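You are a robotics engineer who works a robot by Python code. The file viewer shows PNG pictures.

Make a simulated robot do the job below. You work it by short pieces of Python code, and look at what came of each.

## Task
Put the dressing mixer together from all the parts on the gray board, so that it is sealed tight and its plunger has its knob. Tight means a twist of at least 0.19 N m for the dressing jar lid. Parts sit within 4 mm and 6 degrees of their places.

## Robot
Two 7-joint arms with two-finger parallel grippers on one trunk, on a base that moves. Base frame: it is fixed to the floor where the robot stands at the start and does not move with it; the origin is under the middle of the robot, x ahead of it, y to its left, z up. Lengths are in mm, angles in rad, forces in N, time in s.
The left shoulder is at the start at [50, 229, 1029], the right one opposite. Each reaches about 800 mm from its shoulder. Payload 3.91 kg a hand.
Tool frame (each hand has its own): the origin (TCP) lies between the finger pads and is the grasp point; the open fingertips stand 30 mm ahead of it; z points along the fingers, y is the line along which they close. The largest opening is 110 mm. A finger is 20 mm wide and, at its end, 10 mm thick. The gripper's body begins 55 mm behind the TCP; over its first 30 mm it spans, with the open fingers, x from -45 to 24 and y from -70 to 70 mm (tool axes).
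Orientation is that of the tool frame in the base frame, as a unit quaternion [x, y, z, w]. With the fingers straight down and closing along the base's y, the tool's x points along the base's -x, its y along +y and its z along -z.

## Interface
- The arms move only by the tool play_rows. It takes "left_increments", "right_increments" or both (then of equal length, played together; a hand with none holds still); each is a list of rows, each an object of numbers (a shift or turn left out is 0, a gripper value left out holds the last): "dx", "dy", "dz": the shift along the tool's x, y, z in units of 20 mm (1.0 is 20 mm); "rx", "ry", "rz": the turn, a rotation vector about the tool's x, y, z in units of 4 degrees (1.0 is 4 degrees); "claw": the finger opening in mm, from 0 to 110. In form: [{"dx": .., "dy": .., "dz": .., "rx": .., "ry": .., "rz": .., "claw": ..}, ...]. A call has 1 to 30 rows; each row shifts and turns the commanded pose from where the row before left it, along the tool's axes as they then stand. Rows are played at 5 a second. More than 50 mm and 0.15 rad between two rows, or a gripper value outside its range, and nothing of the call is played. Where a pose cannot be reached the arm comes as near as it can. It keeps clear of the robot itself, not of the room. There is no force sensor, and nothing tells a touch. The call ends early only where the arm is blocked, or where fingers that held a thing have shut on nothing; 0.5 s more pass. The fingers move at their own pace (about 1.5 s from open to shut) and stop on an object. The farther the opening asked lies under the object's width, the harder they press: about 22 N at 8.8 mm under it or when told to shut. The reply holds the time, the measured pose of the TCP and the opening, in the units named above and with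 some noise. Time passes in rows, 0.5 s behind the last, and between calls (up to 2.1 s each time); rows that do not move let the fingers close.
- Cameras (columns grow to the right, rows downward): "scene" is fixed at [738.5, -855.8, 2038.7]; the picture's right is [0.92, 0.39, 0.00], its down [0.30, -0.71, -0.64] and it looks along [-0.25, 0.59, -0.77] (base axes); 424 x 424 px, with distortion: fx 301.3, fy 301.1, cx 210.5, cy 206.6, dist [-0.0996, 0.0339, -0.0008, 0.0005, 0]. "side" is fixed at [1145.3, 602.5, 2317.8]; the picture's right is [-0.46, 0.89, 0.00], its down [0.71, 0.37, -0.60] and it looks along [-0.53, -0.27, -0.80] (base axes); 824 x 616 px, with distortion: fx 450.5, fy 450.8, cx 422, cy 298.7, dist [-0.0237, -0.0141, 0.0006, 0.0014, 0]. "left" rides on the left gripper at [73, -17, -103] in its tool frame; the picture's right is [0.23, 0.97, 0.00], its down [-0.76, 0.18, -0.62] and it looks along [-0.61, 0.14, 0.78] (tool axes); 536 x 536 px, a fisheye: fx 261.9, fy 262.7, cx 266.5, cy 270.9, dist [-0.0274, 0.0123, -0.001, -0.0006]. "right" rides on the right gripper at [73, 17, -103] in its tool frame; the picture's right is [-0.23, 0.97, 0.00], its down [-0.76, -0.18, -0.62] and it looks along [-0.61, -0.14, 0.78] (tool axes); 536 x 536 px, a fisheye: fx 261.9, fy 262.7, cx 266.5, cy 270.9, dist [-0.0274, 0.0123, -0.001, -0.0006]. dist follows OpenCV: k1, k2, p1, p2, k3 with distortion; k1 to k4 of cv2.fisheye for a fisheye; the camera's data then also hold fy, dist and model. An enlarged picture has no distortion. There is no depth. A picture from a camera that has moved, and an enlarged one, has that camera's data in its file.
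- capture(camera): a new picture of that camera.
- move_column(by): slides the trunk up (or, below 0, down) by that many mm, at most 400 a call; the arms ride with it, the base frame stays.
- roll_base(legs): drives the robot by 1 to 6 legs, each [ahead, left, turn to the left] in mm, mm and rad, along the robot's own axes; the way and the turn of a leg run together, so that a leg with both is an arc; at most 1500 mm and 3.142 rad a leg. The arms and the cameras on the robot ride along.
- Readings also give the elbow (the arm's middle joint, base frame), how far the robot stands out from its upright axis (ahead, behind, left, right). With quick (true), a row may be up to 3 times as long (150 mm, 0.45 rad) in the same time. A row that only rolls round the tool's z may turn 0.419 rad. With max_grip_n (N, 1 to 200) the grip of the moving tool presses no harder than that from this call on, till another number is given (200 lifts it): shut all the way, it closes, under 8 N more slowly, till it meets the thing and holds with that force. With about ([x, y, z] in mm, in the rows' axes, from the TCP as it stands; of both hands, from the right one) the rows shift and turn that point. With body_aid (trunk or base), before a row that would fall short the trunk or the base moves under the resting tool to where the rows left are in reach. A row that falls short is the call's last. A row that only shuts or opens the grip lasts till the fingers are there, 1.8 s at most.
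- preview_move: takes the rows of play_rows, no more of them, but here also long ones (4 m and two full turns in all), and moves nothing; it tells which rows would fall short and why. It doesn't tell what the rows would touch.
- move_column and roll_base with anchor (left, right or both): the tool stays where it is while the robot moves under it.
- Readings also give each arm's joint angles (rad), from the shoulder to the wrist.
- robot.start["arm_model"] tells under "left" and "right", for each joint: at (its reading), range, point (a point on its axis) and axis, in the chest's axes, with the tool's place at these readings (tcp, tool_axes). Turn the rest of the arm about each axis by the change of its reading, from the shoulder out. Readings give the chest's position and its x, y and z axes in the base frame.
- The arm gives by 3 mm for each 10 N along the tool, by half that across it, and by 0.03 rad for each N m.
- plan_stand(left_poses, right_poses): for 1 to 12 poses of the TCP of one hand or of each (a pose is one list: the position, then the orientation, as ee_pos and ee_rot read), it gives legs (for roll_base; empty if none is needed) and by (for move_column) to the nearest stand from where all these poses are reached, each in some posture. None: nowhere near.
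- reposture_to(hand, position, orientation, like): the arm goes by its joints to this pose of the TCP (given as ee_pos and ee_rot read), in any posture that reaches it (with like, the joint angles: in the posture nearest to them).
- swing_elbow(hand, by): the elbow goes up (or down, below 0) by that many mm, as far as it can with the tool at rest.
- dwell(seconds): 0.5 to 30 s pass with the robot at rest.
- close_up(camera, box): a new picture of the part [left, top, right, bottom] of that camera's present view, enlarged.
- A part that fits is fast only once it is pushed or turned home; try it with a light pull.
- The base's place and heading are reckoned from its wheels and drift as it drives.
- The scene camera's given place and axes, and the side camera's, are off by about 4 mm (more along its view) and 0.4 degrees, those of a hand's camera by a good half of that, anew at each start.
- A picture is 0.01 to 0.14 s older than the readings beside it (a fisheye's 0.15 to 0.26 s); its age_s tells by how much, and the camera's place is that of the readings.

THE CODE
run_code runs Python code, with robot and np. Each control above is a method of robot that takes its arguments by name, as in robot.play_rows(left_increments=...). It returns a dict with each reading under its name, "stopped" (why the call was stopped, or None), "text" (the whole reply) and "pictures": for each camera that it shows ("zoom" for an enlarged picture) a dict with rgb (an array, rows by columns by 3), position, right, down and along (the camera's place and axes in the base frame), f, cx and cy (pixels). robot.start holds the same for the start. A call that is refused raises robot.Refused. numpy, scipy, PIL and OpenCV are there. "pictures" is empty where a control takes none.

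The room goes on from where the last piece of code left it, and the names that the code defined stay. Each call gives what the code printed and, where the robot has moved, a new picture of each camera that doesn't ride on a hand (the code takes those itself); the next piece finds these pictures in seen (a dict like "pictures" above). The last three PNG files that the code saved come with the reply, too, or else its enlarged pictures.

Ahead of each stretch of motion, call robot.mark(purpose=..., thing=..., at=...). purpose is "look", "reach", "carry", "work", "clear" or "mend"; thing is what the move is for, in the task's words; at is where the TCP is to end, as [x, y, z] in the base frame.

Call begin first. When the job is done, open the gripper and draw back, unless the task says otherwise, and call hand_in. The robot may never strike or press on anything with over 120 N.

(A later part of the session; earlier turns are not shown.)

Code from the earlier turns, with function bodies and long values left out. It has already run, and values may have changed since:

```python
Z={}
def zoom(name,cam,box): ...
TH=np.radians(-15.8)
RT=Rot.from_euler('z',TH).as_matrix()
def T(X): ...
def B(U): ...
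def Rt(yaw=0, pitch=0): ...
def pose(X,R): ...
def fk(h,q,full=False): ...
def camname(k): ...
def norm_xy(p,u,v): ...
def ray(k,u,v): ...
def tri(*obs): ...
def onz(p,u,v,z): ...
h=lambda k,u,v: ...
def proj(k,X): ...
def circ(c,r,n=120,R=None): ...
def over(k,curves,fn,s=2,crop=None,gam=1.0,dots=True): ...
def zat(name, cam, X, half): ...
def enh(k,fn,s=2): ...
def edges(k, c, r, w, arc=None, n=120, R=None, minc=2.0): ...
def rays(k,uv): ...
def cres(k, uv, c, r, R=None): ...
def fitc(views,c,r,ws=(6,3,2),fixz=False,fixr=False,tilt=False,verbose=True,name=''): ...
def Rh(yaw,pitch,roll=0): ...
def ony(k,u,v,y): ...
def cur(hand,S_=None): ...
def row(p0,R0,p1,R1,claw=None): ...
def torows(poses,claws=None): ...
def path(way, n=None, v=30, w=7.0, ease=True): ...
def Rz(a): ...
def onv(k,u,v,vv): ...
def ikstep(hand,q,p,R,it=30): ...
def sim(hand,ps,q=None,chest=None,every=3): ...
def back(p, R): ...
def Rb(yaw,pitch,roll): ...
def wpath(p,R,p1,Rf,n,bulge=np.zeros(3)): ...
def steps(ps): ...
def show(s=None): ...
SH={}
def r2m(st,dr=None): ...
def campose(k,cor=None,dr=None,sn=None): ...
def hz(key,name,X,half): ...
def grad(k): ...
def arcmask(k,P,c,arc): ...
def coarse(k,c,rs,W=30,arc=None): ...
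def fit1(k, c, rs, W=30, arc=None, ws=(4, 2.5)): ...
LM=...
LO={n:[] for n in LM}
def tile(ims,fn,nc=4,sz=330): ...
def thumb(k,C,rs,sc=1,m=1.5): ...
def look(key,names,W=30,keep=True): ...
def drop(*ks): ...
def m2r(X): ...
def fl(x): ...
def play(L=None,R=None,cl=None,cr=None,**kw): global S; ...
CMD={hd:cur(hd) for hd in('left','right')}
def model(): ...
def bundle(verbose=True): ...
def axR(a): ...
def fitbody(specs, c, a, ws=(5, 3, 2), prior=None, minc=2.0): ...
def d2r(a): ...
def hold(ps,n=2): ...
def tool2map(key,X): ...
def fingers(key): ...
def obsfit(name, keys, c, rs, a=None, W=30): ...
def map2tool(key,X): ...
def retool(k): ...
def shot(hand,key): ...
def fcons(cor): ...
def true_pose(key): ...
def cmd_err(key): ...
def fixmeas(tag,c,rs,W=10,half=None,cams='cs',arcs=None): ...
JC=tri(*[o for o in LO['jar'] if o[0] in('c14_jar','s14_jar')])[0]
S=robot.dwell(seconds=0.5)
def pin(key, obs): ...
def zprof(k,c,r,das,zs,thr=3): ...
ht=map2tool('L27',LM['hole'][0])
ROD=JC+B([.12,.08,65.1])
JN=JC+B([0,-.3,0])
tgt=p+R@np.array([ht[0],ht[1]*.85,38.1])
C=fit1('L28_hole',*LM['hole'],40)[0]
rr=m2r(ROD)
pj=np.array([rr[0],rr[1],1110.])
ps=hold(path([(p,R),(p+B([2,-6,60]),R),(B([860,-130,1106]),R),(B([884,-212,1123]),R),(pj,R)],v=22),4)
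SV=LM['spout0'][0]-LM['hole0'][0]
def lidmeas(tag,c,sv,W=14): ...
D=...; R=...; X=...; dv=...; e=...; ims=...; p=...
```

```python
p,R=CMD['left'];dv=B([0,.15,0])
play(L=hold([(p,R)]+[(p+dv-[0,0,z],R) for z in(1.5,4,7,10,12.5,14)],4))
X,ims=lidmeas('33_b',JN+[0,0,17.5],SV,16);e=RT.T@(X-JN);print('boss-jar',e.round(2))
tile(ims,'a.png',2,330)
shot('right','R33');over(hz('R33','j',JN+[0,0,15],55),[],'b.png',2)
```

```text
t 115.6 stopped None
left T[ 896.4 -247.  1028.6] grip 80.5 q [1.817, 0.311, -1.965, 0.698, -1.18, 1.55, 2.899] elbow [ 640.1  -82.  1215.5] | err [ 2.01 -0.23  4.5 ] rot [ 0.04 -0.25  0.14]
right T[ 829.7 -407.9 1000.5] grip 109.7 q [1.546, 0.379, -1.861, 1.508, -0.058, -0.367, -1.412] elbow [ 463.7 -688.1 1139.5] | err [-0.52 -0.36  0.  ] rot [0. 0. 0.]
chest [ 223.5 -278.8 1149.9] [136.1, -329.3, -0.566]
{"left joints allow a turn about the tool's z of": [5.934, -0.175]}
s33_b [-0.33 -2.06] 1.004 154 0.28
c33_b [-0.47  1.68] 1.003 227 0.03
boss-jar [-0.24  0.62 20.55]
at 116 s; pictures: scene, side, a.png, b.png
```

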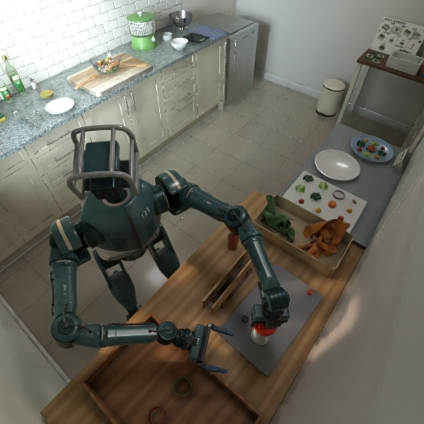

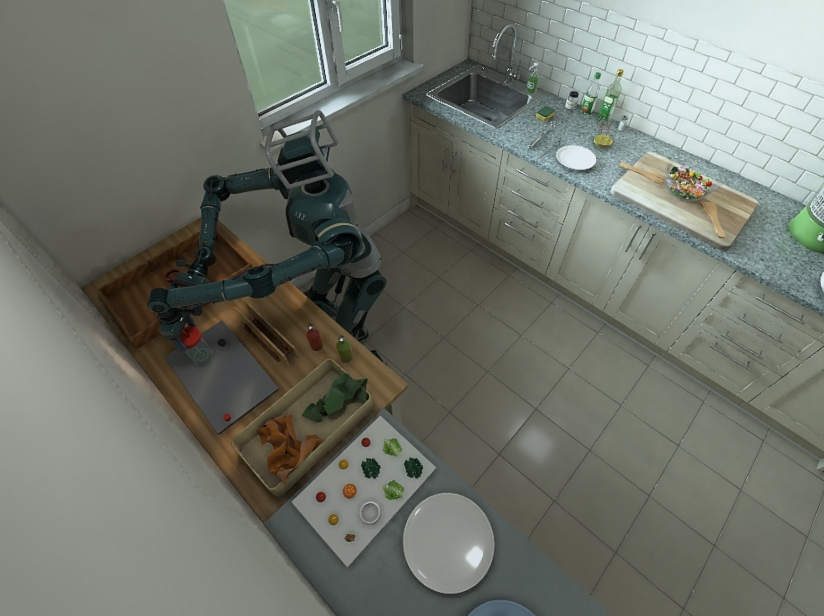

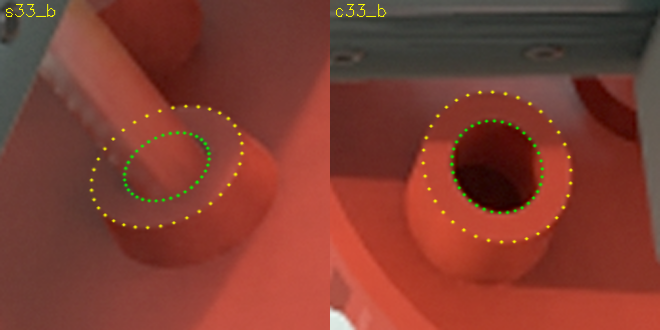

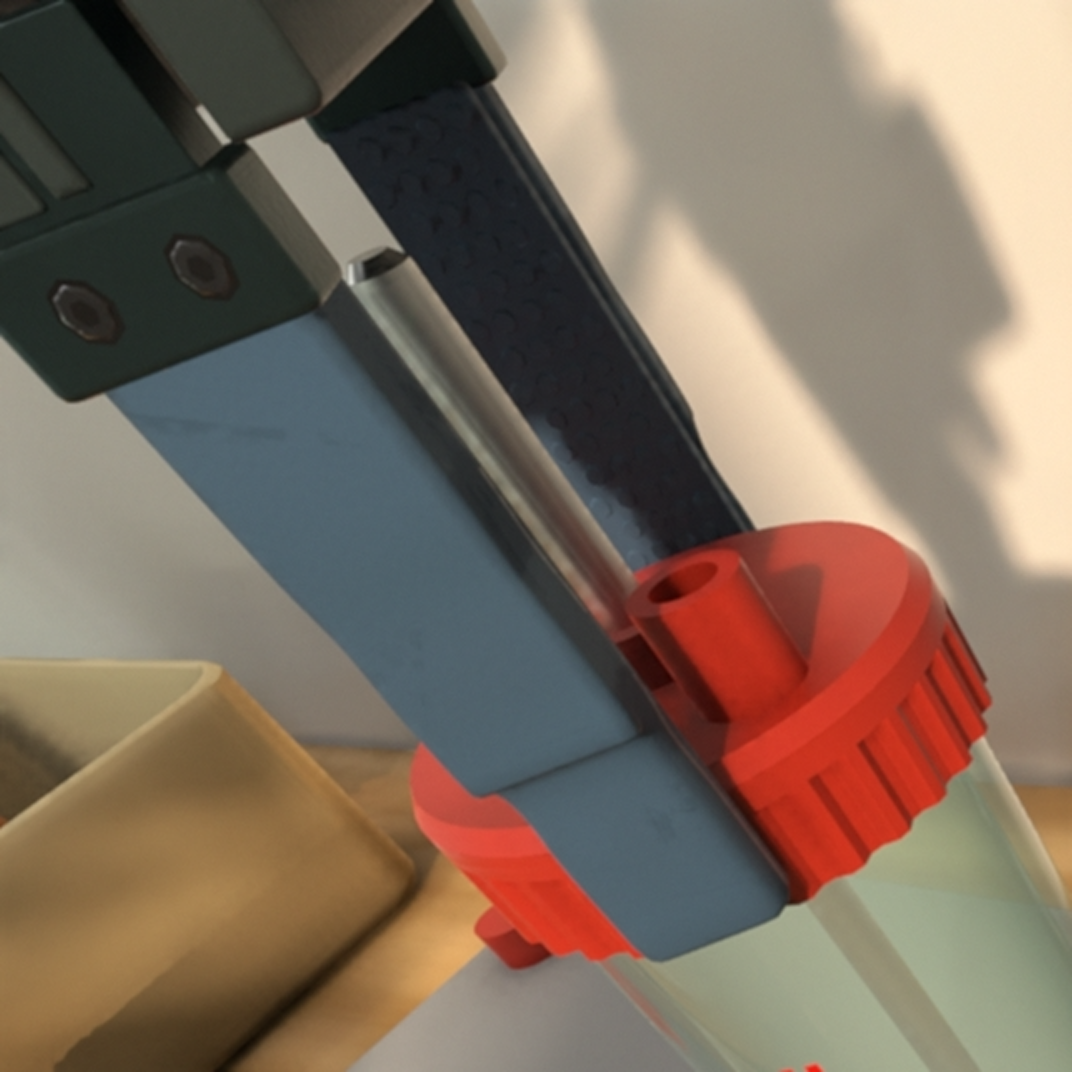

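```python
jar=m2r(JN);Rg=Rh(35,80,180);ad=B([np.cos(np.radians(35)),np.sin(np.radians(35)),0]);pg=np.array([jar[0],jar[1],925])-10*Rg[:,2]
preR=pg-60*ad+[0,0,14]
psR=hold(path([CMD['right'],(B([822,-325,962]),Rh(33,78.5,180)),(preR,Rg)],v=15),2)
print(robot.preview_move(right_increments=torows(psR+path([(preR,Rg),(pg,Rg)],v=10)[1:]))['text'])
robot.mark(purpose='reach',thing='dressing jar',at=fl(pg))
play(R=psR)
shot('right','R34');cv=[circ(JN-[0,0,z],35.9,60) for z in(20,75,129)];over('R34',cv,'a.png',2)
print('jar axis in right tool',map2tool('R34',JN-[0,0,75]))
```

```text
every row is in reach
t 118.5 stopped None
left T[ 896.4 -247.  1028.6] grip 80.5 q [1.817, 0.311, -1.965, 0.698, -1.18, 1.55, 2.901] elbow [ 640.1  -82.  1215.5] | err [ 2.01 -0.23  4.5 ] rot [ 0.04 -0.25  0.14]
right T[ 837.3 -288.4  940.4] grip 109.7 q [1.234, 0.098, -1.658, 1.222, -0.41, -0.269, -1.388] elbow [ 479.2 -609.7 1045. ] | err [ 0.07 -0.84 -0.34] rot [-0.14  0.15 -0.33]
chest [ 223.5 -278.8 1149.9] [136.1, -329.3, -0.566]
{"right joints allow a turn about the tool's z of": [4.363, -2.793]}
jar axis in right tool [-2.512 -0.531 72.44 ]
at 119 s; pictures: scene, side, a.png
```

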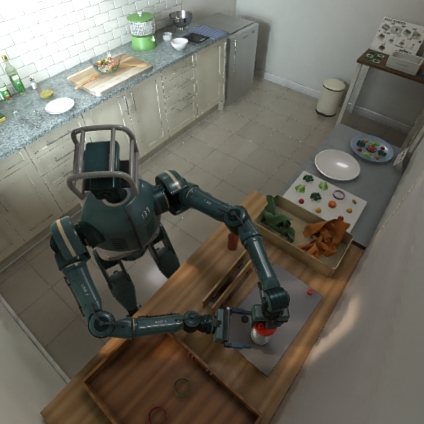

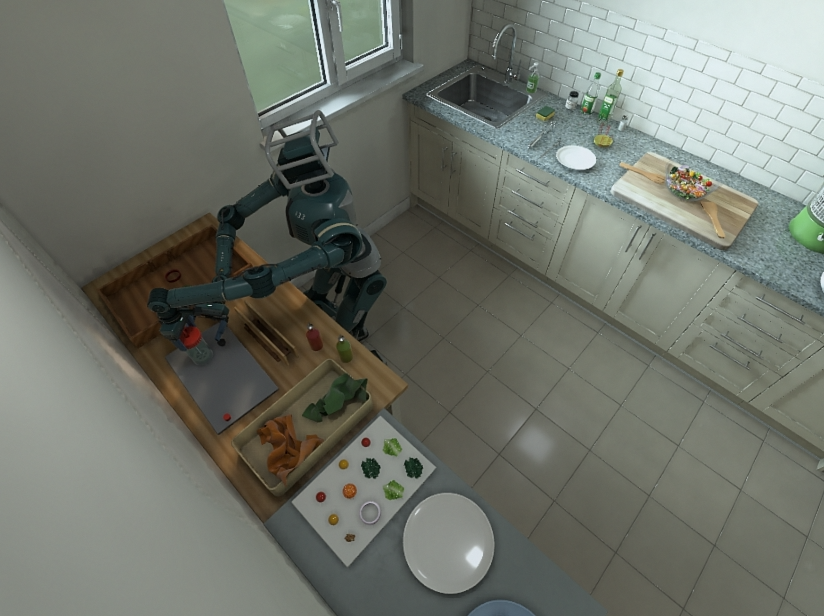

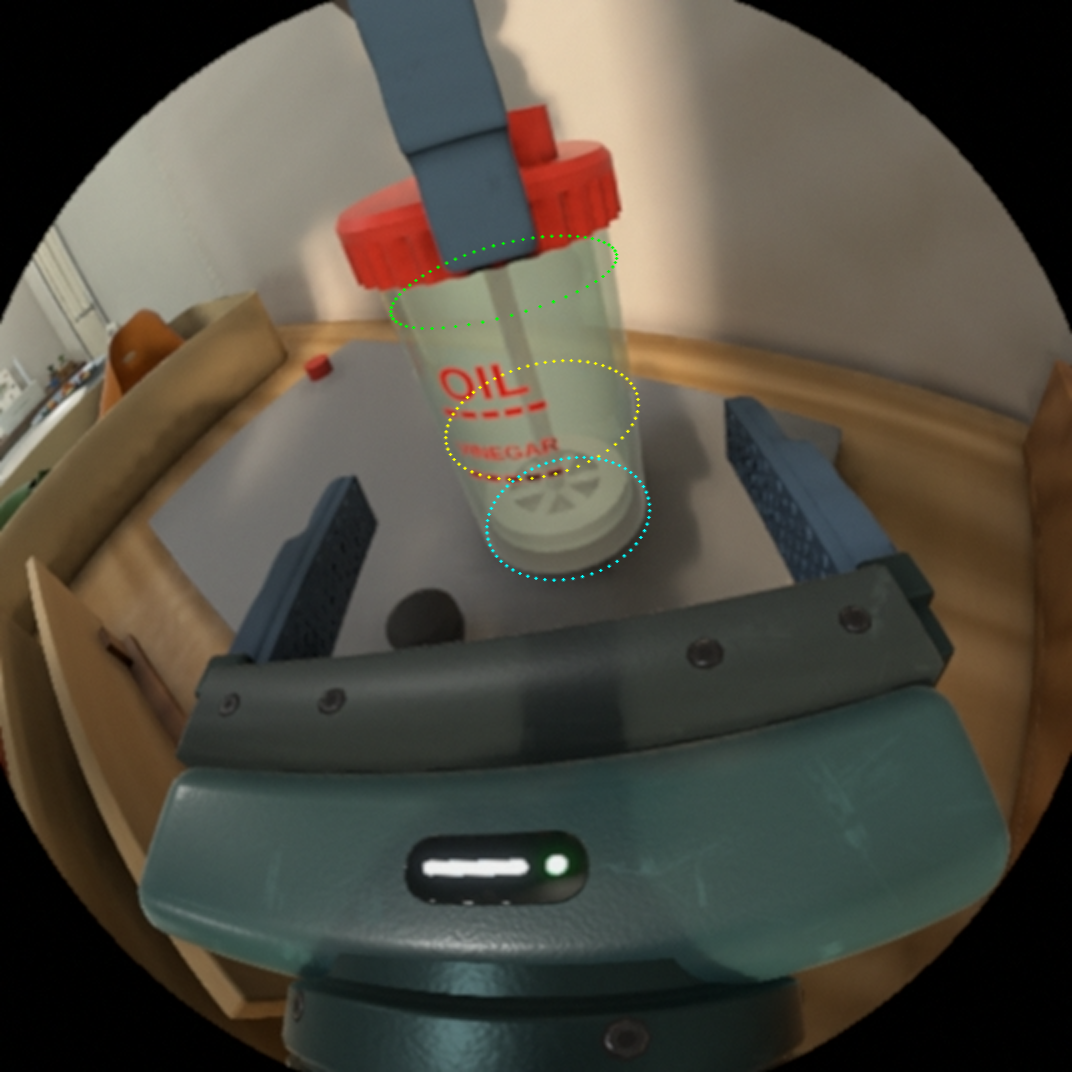

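```python
play(R=hold(path([CMD['right'],(pg,Rg)],v=11),3),cr=[110]*7+[88])
shot('right','R35');over('R35',cv,'a.png',2)
w=S['right_grip_width'];k=hz('R35','g',JN-[0,0,70],62)
pts=[[x,sg*(w/2+.5),z] for x in(-10,10) for sg in(-1,1) for z in(30,10,-10)]
over(k,[circ(JN-[0,0,z],35.9,80) for z in(45,75,129)]+[tool2map('R35',pts)],'b.png',2)
print('jar axis in right tool',map2tool('R35',JN-[0,0,75]))
kd=hz('R35','d',JN-[0,0,113.2],42);C,sc,ne,md=fit1(kd,JN-[0,0,113.2],[29.35],25);print('disc',RT.T@(C-JN),sc,ne,md,map2tool('R35',C))
```

```text
t 120.8 stopped None
left T[ 896.4 -246.9 1028.6] grip 80.5 q [1.817, 0.311, -1.965, 0.698, -1.18, 1.55, 2.901] elbow [ 640.1  -82.  1215.5] | err [ 1.98 -0.13  4.5 ] rot [ 0.04 -0.25  0.14]
right T[ 885.5 -253.7  927.1] grip 88.0 q [1.133, -0.164, -1.461, 0.768, -0.585, -0.047, -1.41] elbow [ 489.8 -522.6 1023.6] | err [-0.82 -0.5   0.36] rot [-0.16  0.05 -0.07]
chest [ 223.5 -278.8 1149.9] [136.1, -329.3, -0.566]
{"right joints allow a turn about the tool's z of": [4.887, -2.967]}
jar axis in right tool [ 2.405  0.734 10.143]
disc [   0.052    2.66  -113.2  ] 1.0071637341073765 73 0.20884105523909066 [-34.899  -1.482  18.496]
at 121 s; pictures: scene, side, a.png, b.png
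```

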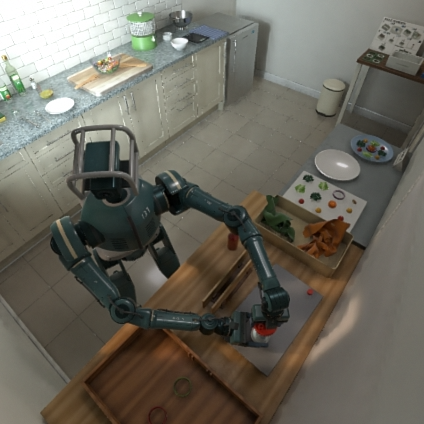

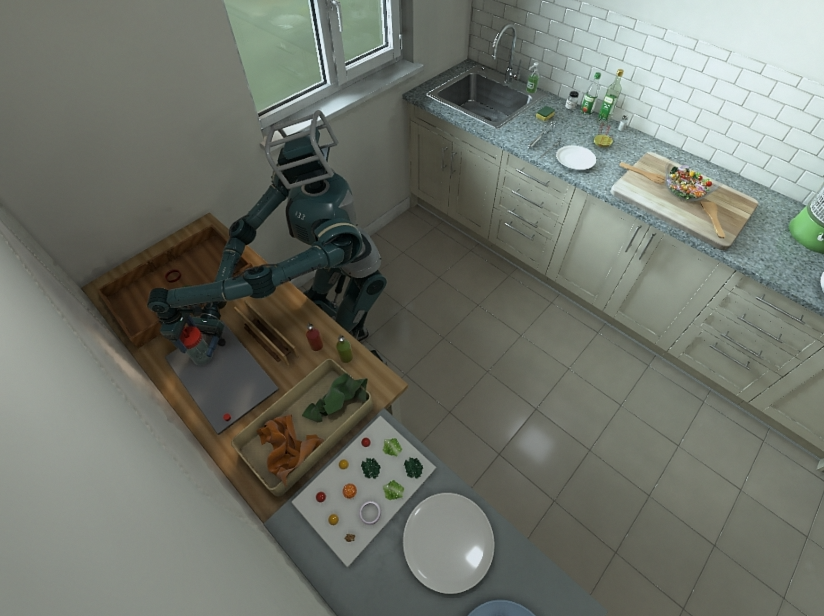

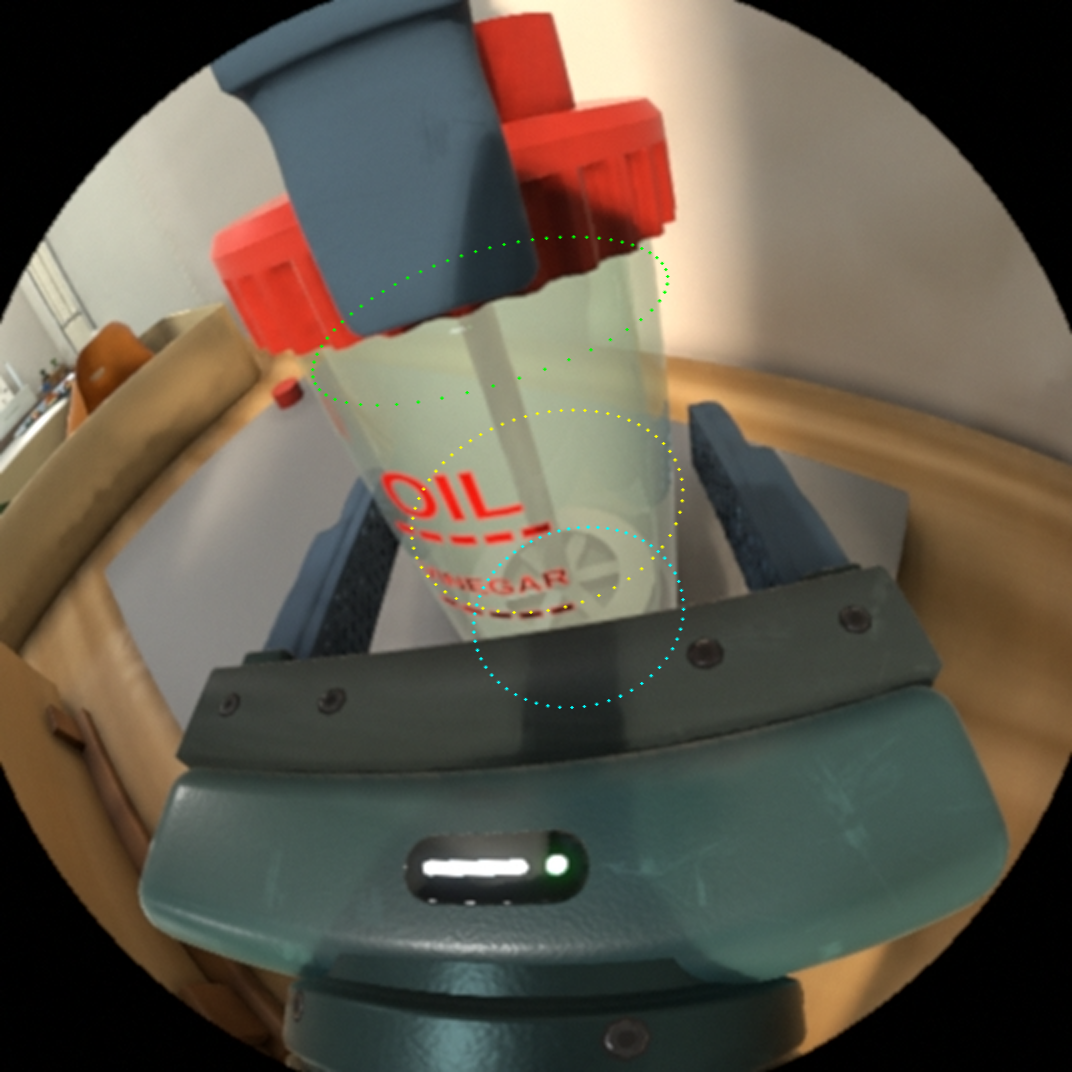

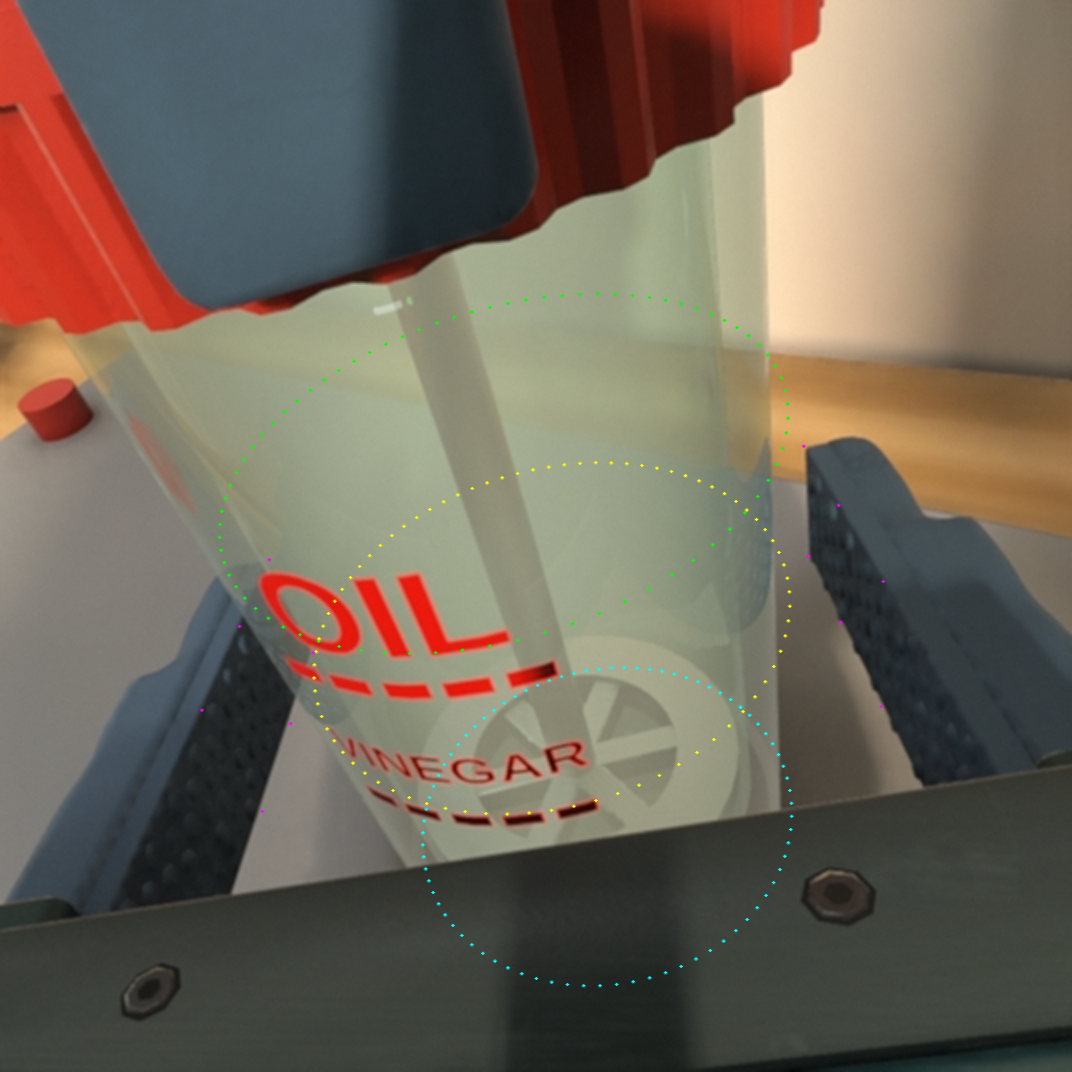

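```python
p,R=CMD['right']
play(R=[(p,R),(p-1.6*R[:,1],R),(p-1.6*R[:,1],R)],cr=[88,0],max_grip_n=10)
shot('right','R36');hz('R36','g',JN-[0,0,55],62);BOX=[100,20,380,300];zoom('R36_v','right',BOX)
p0,R0_=CMD['left'];AX=p0+R0_@np.array([.67,.04,0]);turned=0;sunk=0
def turn(deg,dz,step=12,rest=3):
    global turned,sunk
    n=int(np.ceil(abs(deg)/step))+1;sp=np.ones(n);sp[0]=sp[-1]=.5;f=np.cumsum(sp)/sp.sum()
    ps=[CMD['left']]+[(AX+Rz(-(turned+deg*x))@(p0-AX)-[0,0,sunk+dz*x],Rz(-(turned+deg*x))@R0_) for x in f]
    t=robot.preview_move(left_increments=torows(ps))['text']
    if 'every row' not in t: print(t);return
    robot.mark(purpose='work',thing='dressing jar lid',at=fl(ps[-1][0]))
    play(L=hold(ps,rest));turned+=deg;sunk+=dz
if S['right_grip_width']>66:
    turn(90,.6)
    shot('right','R37');zoom('R37_v','right',BOX);tile([Z['R36_v']['rgb'],Z['R37_v']['rgb']],'a.png',2,536)
    zat('s37_l','side',JN+[0,0,10],70);zat('c37_l','scene',JN+[0,0,10],70);tile([Z['s37_l']['rgb'][:,105:718],Z['c37_l']['rgb']],'b.png',2,613)
```

```text
t 122.3 stopped None
left T[ 896.3 -246.9 1028.6] grip 80.5 q [1.817, 0.311, -1.965, 0.698, -1.18, 1.55, 2.901] elbow [ 640.1  -82.  1215.5] | err [ 1.88 -0.16  4.5 ] rot [ 0.04 -0.25  0.14]
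right T[ 885.2 -251.8  925.6] grip 71.4 q [1.126, -0.168, -1.449, 0.763, -0.597, -0.044, -1.417] elbow [ 489.2 -525.3 1022.8] | err [-0.23  0.07 -1.14] rot [-0.09 -0.09 -0.06]
chest [ 223.3 -278.7 1150. ] [136.1, -329.2, -0.566]
{"right joints allow a turn about the tool's z of": [4.712, -2.967]}
t 124.8 stopped None
left T[ 894.1 -247.7 1027.6] grip 80.5 q [1.78, 0.323, -1.855, 0.698, -1.276, 1.585, 1.342] elbow [ 642.8  -83.1 1209.1] | err [ 0.66 -1.12  4.1 ] rot [-0.1  -0.05  0.17]
right T[ 885.2 -251.9  925.6] grip 71.4 q [1.124, -0.168, -1.445, 0.763, -0.599, -0.042, -1.417] elbow [ 489.2 -525.3 1022.8] | err [-0.2  -0.02 -1.14] rot [-0.11 -0.1  -0.22]
chest [ 223.2 -278.4 1149.9] [136.1, -329.2, -0.566]
{"left joints allow a turn about the tool's z of": [4.363, -1.745]}
at 125 s; pictures: scene, side, a.png, b.png
```

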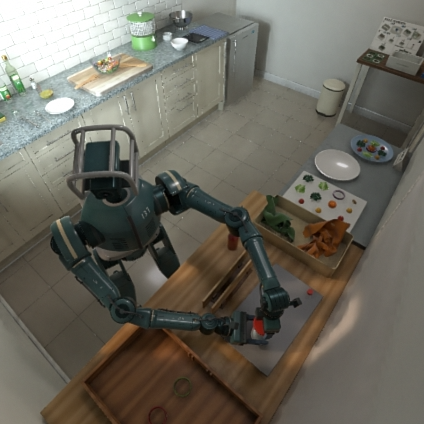

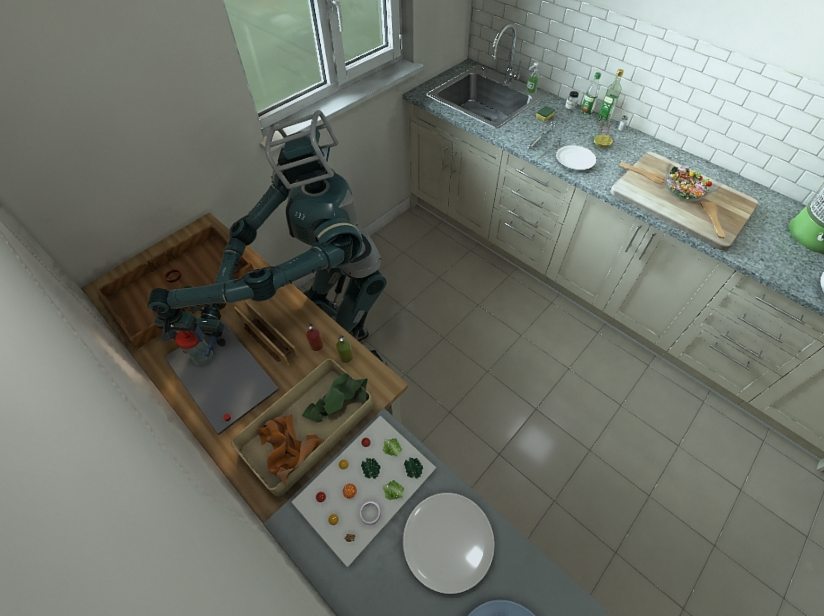

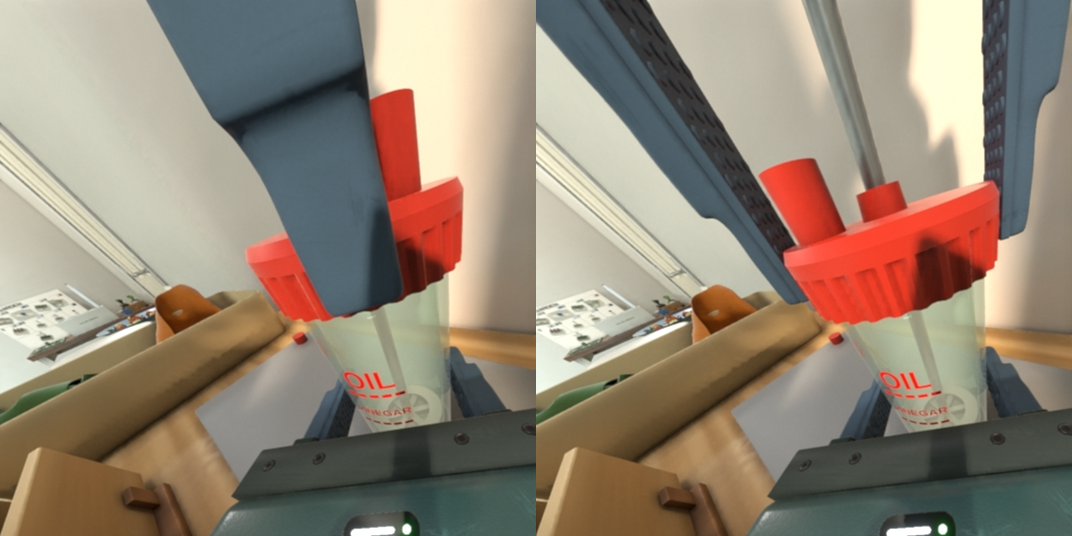

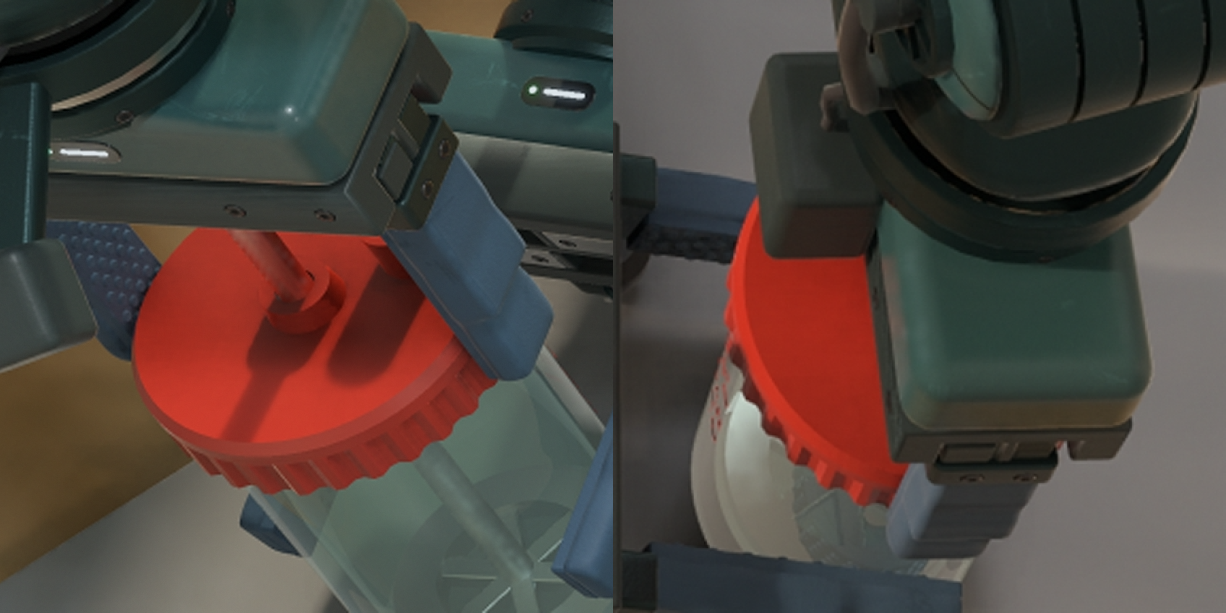

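```python
pin('R35',[(kd,*proj(kd,C)[0],JN+B([0,.4,-113.2]))])
def asR35(k):
    for f in('position','right','down','along'): Z[k][f]=Z['R35'][f]
    Z[k].pop('M',None);SH[k]='R35'
for k in('R36_v','R37_v'):
    asR35(k);zprof(k,JN,40.9,(-35,35,45),np.arange(20,-16,-.2),6)
BL=[180,222,300,322];BT=[170,40,320,190]
def rlook(t):
    zoom(f'R{t}_lab','right',BL);zoom(f'R{t}_top','right',BT);zoom(f'R{t}_v','right',BOX)
    for s_ in('lab','top','v'):asR35(f'R{t}_{s_}')
def label(k):
    im=Z[k]['rgb'].astype(float);m=(im[...,0]-im[...,1]>60);vv,uu=np.nonzero(m);o,M=campose(k);p=Z[k]
    d=np.stack([(uu-p['cx'])/p['f'],(vv-p['cy'])/p['f'],np.ones(len(uu))],-1)@M.T;oo=(o-JN)[:2]
    a=(d[:,:2]**2).sum(1);b_=d[:,:2]@oo;c_=oo@oo-35.9**2;ds=b_**2-a*c_;ok=ds>0;t=(-b_[ok]-np.sqrt(ds[ok]))/a[ok];P=o+d[ok]*t[:,None]-JN
    s_=(P[:,2]>-62)&(P[:,2]<-25);ang=np.degrees(np.arctan2(P[s_,1],P[s_,0])-TH)%360
    return np.percentile(ang,[2,50,98]).round(2),np.median(P[s_,2]).round(2)
rlook(37);asR35('R36_g');print(label('R36_g'),label('R37_lab'))
zprof('R37_top',JN,40.9,(-15,0,15),np.arange(20,-16,-.1),4)
tile([Z['R37_lab']['rgb'],Z['R37_top']['rgb']],'a.png',2,536)
```

```text
R36_v 40.9 -35 [(14.2, 37), (13.4, -24), (10.4, -32), (6.4, -8), (-7.4, 40), (-10.0, -6)]
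R36_v 40.9 35 [(14.2, -45), (13.4, -116), (10.2, -15), (-2.8, -15), (-8.0, 103)]
R36_v 40.9 45 [(13.4, -99), (10.0, -15), (6.0, -12), (4.8, 7), (-7.8, 98)]
R37_v 40.9 -35 [(18.8, -6), (17.2, -14), (16.0, 11), (13.6, 33), (12.6, 64), (9.4, -30), (5.6, -25), (4.8, 9), (-7.4, 44), (-10.0, -6)]
R37_v 40.9 35 [(13.6, -56), (12.4, -114), (9.2, -16), (5.2, -28), (4.4, 13), (-4.0, -16), (-8.2, 108)]
R37_v 40.9 45 [(18.8, 41), (17.8, 7), (16.2, -9), (15.0, 7), (14.4, -34), (13.2, 83), (12.4, -78), (9.2, -12), (5.0, -10), (-8.0, 55), (-9.4, 49)]
(array([179.44, 202.32, 223.85]), np.float64(-44.32)) (array([179.5 , 202.56, 223.79]), np.float64(-44.3))
R37_top 40.9 -15 [(13.3, 65), (12.5, 17), (9.4, -13), (5.4, -57), (5.0, 27), (-8.2, 47), (-14.6, -103), (-14.9, -105)]
R37_top 40.9 0 [(18.1, 83), (13.5, 64), (12.5, -28), (9.3, -11), (5.3, -110), (4.9, 61), (-6.2, -4), (-8.1, 78), (-9.3, 5), (-9.8, -6)]
R37_top 40.9 15 [(14.2, 85), (12.4, -123), (9.3, -18), (8.3, -7), (7.6, -8), (7.3, -10), (6.9, -9), (6.2, -6), (5.2, -26), (-8.8, 66)]
at 125 s; pictures: a.png
```

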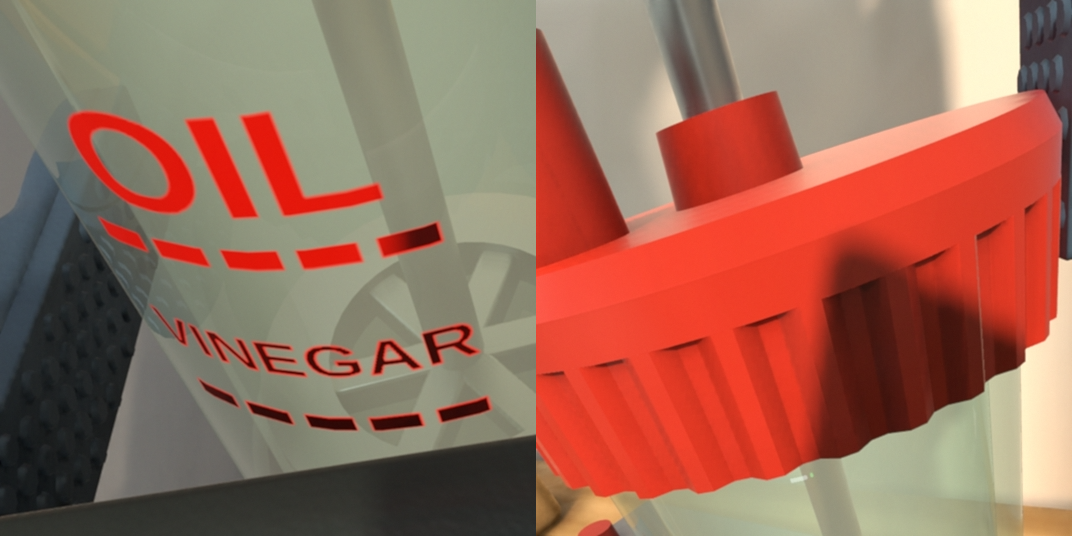

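```python
def status(t):
    rlook(t);lb=label(f'R{t}_lab');print('turned',turned,'label',lb)
    zprof(f'R{t}_top',JN,40.9,(-30,-15,0,15,30),np.arange(14,-2,-.1),8);return lb
turn(160,1.0,step=14)
lb=status(38)
tile([Z['R38_lab']['rgb'],Z['R38_top']['rgb']],'a.png',2,536)
```

```text
t 128.1 stopped None
left T[ 894.1 -246.2 1026.5] grip 80.5 q [1.742, 0.332, -1.749, 0.695, -1.37, 1.62, -1.449] elbow [ 647.7  -76.8 1198.7] | err [-0.24 -0.62  4.  ] rot [-0.16  0.02 -0.04]
right T[ 885.3 -252.   925.6] grip 71.4 q [1.124, -0.166, -1.445, 0.764, -0.599, -0.044, -1.417] elbow [ 487.6 -523.7 1022.5] | err [-0.17 -0.12 -1.14] rot [-0.12 -0.02 -0.08]
chest [ 223.5 -278.7 1149.8] [136.1, -329.3, -0.566]
{"left joints allow a turn about the tool's z of": [1.571, -4.538]}
turned 250 label (array([179.61, 202.69, 225.  ]), np.float64(-44.36))
R38_top 40.9 -30 [(11.9, 23), (11.7, 22), (11.4, 23), (11.1, 23), (10.8, 23), (10.3, 20), (10.0, 21), (9.7, 21), (9.2, 21), (7.7, -10), (3.7, -42), (3.4, 17)]
R38_top 40.9 -15 [(13.3, 58), (12.7, -12), (10.8, -60), (7.6, -11), (3.6, -69), (3.3, 38)]
R38_top 40.9 0 [(12.4, 42), (10.8, -22), (7.6, -13), (3.6, -11)]
R38_top 40.9 15 [(12.9, 72), (10.7, -39), (7.5, -31), (7.0, -9), (6.5, -8), (3.5, -8)]
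R38_top 40.9 30 [(12.8, 52), (10.7, -59), (7.4, -15), (3.4, -75), (3.0, 49)]
at 128 s; pictures: scene, side, a.png
```

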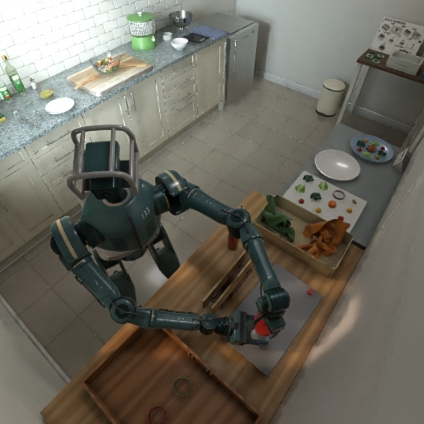

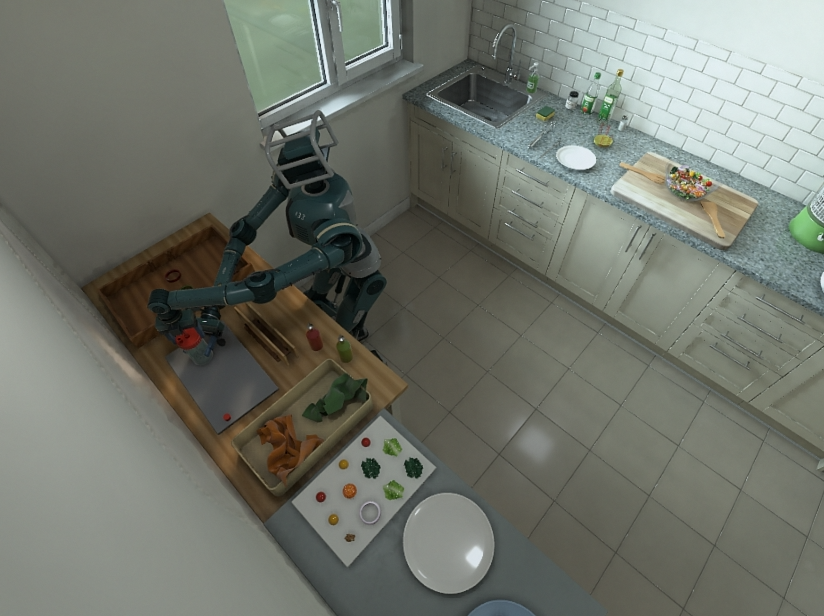

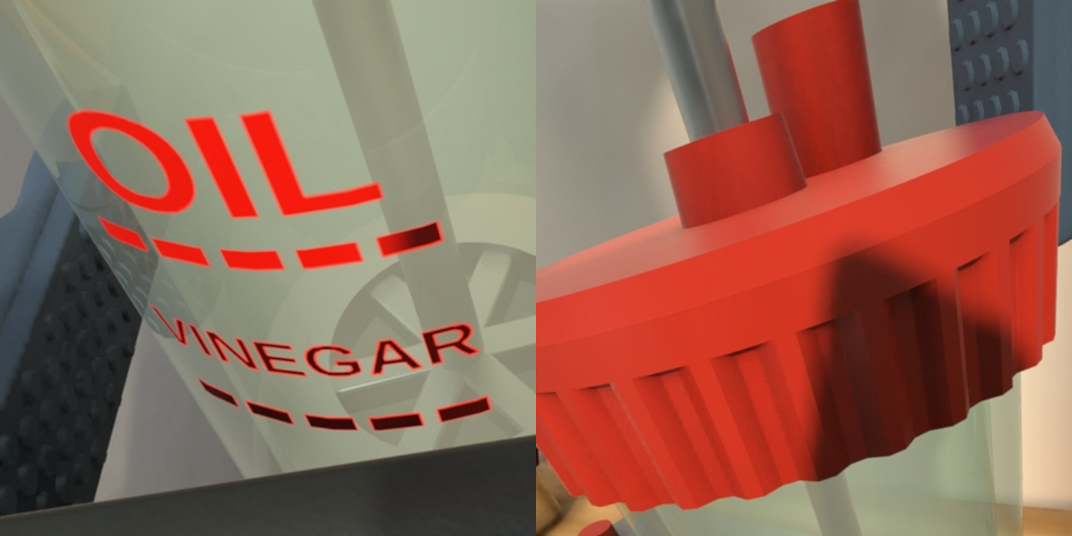

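```python
turn(42,.3,step=12,rest=2);lb=status(39);t_=39
if lb[0][0]>178.6:
    turn(41,.3,step=12,rest=3);lb=status(40);t_=40
tile([Z[f'R{t_}_lab']['rgb'],Z[f'R{t_}_top']['rgb']],'a.png',2,536)
```

```text
t 129.6 stopped None
left T[ 894.5 -246.7 1026.1] grip 80.5 q [1.73, 0.326, -1.717, 0.684, -1.4, 1.63, -2.182] elbow [ 643.8  -81.2 1196.1] | err [-0.19 -0.66  3.9 ] rot [0.08 0.14 0.09]
right T[ 885.3 -252.   925.6] grip 71.4 q [1.124, -0.168, -1.443, 0.763, -0.599, -0.042, -1.417] elbow [ 488.2 -524.7 1019.4] | err [-0.17 -0.12 -1.14] rot [-0.09 -0.09 -0.06]
chest [ 223.3 -278.6 1149.8] [136.1, -329.3, -0.566]
{"left joints allow a turn about the tool's z of": [0.698, -5.236]}
turned 292 label (array([179.62, 202.69, 225.  ]), np.float64(-44.36))
R39_top 40.9 -30 [(11.9, 20), (11.7, 20), (11.4, 21), (11.0, 20), (10.5, 37), (10.3, 29), (9.9, 24), (9.6, 24), (9.4, 23), (9.1, 24), (7.2, -20), (3.3, -35), (3.0, 21)]
R39_top 40.9 -15 [(13.1, 45), (10.4, -60), (7.2, -17), (3.2, -13)]
R39_top 40.9 0 [(12.1, 37), (10.3, -25), (7.1, -12), (3.1, -83), (2.8, 43)]
R39_top 40.9 15 [(13.1, 42), (12.4, 34), (10.3, -73), (7.7, -8), (7.1, -33), (6.5, -8), (3.0, -30)]
R39_top 40.9 30 [(12.0, 93), (10.3, -39), (7.0, -12), (2.9, -10), (-0.3, -9), (-0.6, -8)]
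t 131.3 stopped None
left T[ 894.5 -247.4 1025. ] grip 80.5 q [1.721, 0.328, -1.691, 0.688, -1.426, 1.637, -2.89] elbow [ 642.7  -84.4 1191.9] | err [-0.15 -0.92  3.1 ] rot [0.01 0.11 0.26]
right T[ 885.4 -252.1  925.6] grip 71.4 q [1.124, -0.168, -1.443, 0.763, -0.599, -0.042, -1.417] elbow [ 487.9 -520.6 1023.1] | err [-0.05 -0.19 -1.14] rot [-0.09 -0.09 -0.06]
chest [ 223.4 -278.6 1149.8] [136.1, -329.3, -0.566]
{"left joints allow a turn about the tool's z of": [0.0, -5.934]}
turned 333 label (array([179.61, 202.69, 225.  ]), np.float64(-44.36))
R40_top 40.9 -30 [(12.0, 26), (11.6, 26), (11.4, 24), (11.1, 24), (10.7, 23), (10.2, 25), (10.0, 33), (9.7, 23), (9.4, 23), (9.1, 23), (6.8, -19), (2.8, -25)]
R40_top 40.9 -15 [(12.9, 85), (10.0, -39), (6.7, -15), (2.7, -80), (2.4, 45)]
R40_top 40.9 0 [(11.8, 44), (9.9, -23), (6.7, -9), (2.7, -28), (2.4, 12)]
R40_top 40.9 15 []
R40_top 40.9 30 []
at 131 s; pictures: scene, side, a.png
```

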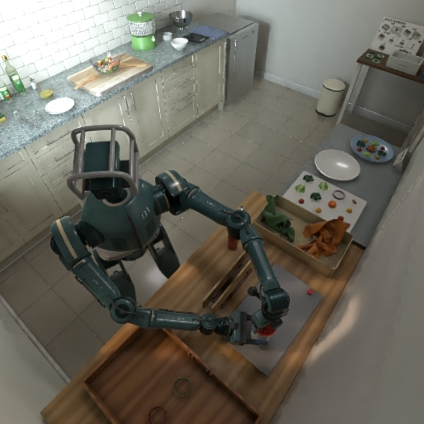

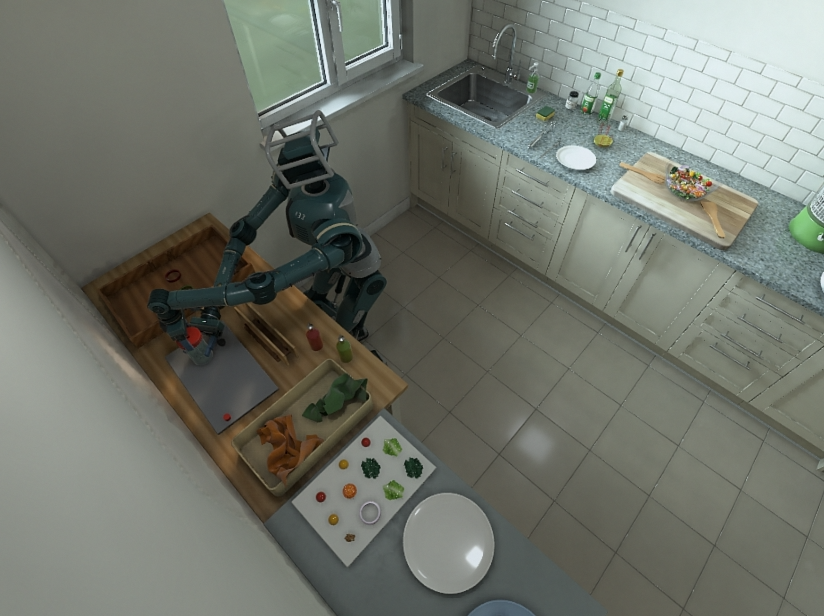

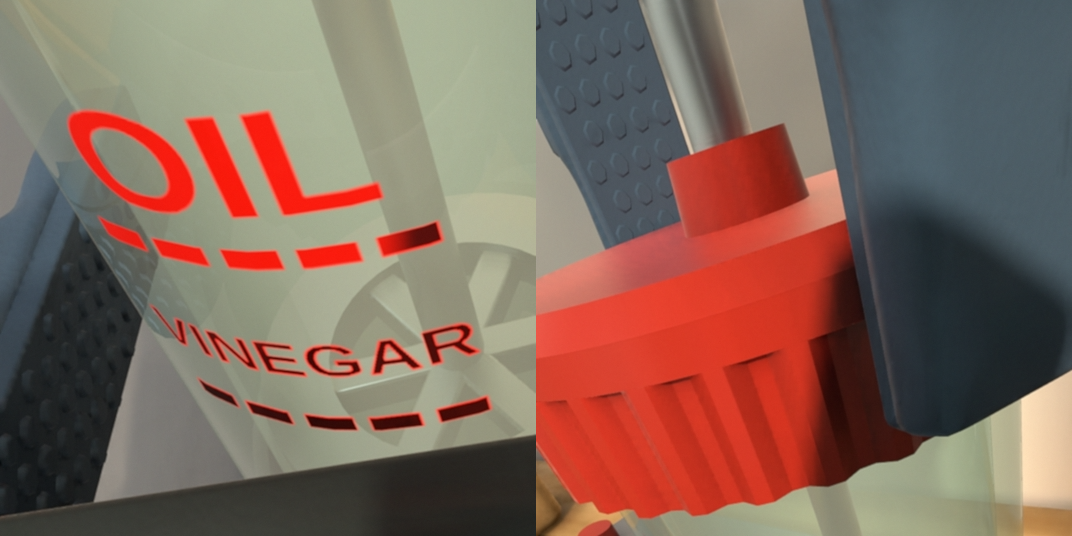

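```python
p,R=CMD['left'];TOT=turned
robot.mark(purpose='work',thing='dressing jar lid',at=fl(p+[0,0,2]))
play(L=[(p,R),(p+[0,0,2],R),(p+[0,0,2],R)],cl=[93,93]);sunk-=2
turn(-240,0,step=20,rest=0)
play(L=[CMD['left']]*2,cl=70)
lb=status(41);t0=turned
turn(35,1.2,step=10,rest=3);lb=status(42)
tile([Z['R42_lab']['rgb'],Z['R42_top']['rgb']],'a.png',2,536)
```

```text
t 132.2 stopped None
left T[ 894.8 -246.4 1026.2] grip 92.4 q [1.721, 0.332, -1.691, 0.693, -1.428, 1.637, -2.889] elbow [ 645.1  -83.2 1193.8] | err [0.19 0.11 2.3 ] rot [0.01 0.11 0.26]
right T[ 885.4 -252.1  925.6] grip 71.4 q [1.124, -0.166, -1.445, 0.766, -0.599, -0.042, -1.417] elbow [ 487.9 -520.6 1023.1] | err [-0.05 -0.19 -1.14] rot [-0.01 -0.05  0.01]
chest [ 223.7 -278.5 1149.8] [136.1, -329.2, -0.566]
{"left joints allow a turn about the tool's z of": [0.0, -5.934]}
t 135.2 stopped None
left T[ 894.  -246.9 1024.2] grip 92.4 q [1.775, 0.325, -1.854, 0.702, -1.285, 1.58, 1.297] elbow [ 642.6  -85.4 1205.7] | err [ 0.56 -0.35  0.3 ] rot [ 0.1  -0.21  0.36]
right T[ 885.4 -252.2  925.6] grip 71.4 q [1.122, -0.166, -1.442, 0.764, -0.6, -0.04, -1.419] elbow [ 487.9 -520.6 1023.1] | err [ 0.01 -0.38 -1.14] rot [-0.01 -0.05  0.01]
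chest [ 223.6 -278.5 1150.1] [136.1, -329.3, -0.566]
{"left joints allow a turn about the tool's z of": [4.189, -1.745]}
t 135.7 stopped None
left T[ 893.9 -247.3 1024.4] grip 81.6 q [1.775, 0.326, -1.854, 0.705, -1.285, 1.58, 1.29] elbow [ 642.6  -85.4 1205.7] | err [ 0.48 -0.79  0.5 ] rot [ 0.1  -0.21  0.12]
right T[ 885.4 -252.2  925.6] grip 71.4 q [1.122, -0.166, -1.442, 0.764, -0.6, -0.042, -1.419] elbow [ 487.9 -520.6 1023.1] | err [ 0.01 -0.38 -1.14] rot [-0.01 -0.05  0.01]
chest [ 223.7 -278.7 1150.1] [136.1, -329.3, -0.566]
{"left joints allow a turn about the tool's z of": [4.189, -1.745]}
turned 93 label (array([179.57, 202.68, 225.  ]), np.float64(-44.36))
R41_top 40.9 -30 [(11.9, 24), (11.6, 24), (11.4, 24), (11.1, 24), (10.8, 23), (10.5, 24), (10.2, 26), (10.0, 32), (9.7, 24), (9.3, 24), (6.8, -22), (2.8, -27)]
R41_top 40.9 -15 [(12.9, 58), (12.6, -11), (10.0, -53), (6.7, -12), (2.7, -81), (2.4, 44)]
R41_top 40.9 0 [(11.8, 34), (9.9, -25), (6.7, -12), (2.7, -32), (2.4, 11)]
R41_top 40.9 15 [(12.9, 47), (11.4, 33), (9.9, -52), (7.3, -10), (6.6, -32)]
R41_top 40.9 30 [(10.7, 27), (9.8, 12), (6.5, -14), (2.4, -56), (2.1, 34)]
t 137.4 stopped None
left T[ 894.4 -247.1 1024.1] grip 81.5 q [1.763, 0.335, -1.815, 0.716, -1.316, 1.587, 0.684] elbow [ 646.6  -77.1 1201.6] | err [ 1.04 -0.95  1.4 ] rot [-0.21 -0.15 -0.21]
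right T[ 885.2 -252.1  925.7] grip 71.4 q [1.121, -0.166, -1.442, 0.766, -0.602, -0.044, -1.421] elbow [ 487.9 -520.6 1023.1] | err [-0.24 -0.24 -1.04] rot [-0.17 -0.31 -0.05]
chest [ 223.6 -278.7 1150.2] [136.1, -329.3, -0.566]
{"left joints allow a turn about the tool's z of": [3.665, -2.269]}
turned 128 label (array([179.56, 202.65, 224.82]), np.float64(-44.33))
R42_top 40.9 -30 [(11.9, 22), (11.7, 22), (11.3, 22), (11.1, 21), (10.7, 21), (10.3, 20), (9.9, 22), (9.7, 43), (9.4, 24), (9.1, 24), (6.4, -21), (2.4, -16)]
R42_top 40.9 -15 [(12.7, 64), (9.6, -37), (6.4, -13), (2.4, -70), (2.1, 38)]
R42_top 40.9 0 [(11.5, 42), (9.5, -21), (6.3, -11), (2.3, -50), (2.0, 23)]
R42_top 40.9 15 [(10.0, 25), (9.5, 12), (7.6, -8), (6.9, -11), (6.3, -24)]
R42_top 40.9 30 [(12.0, -30), (9.5, -118), (6.2, -11), (2.1, -41), (1.7, 22)]
at 137 s; pictures: scene, side, a.png
```

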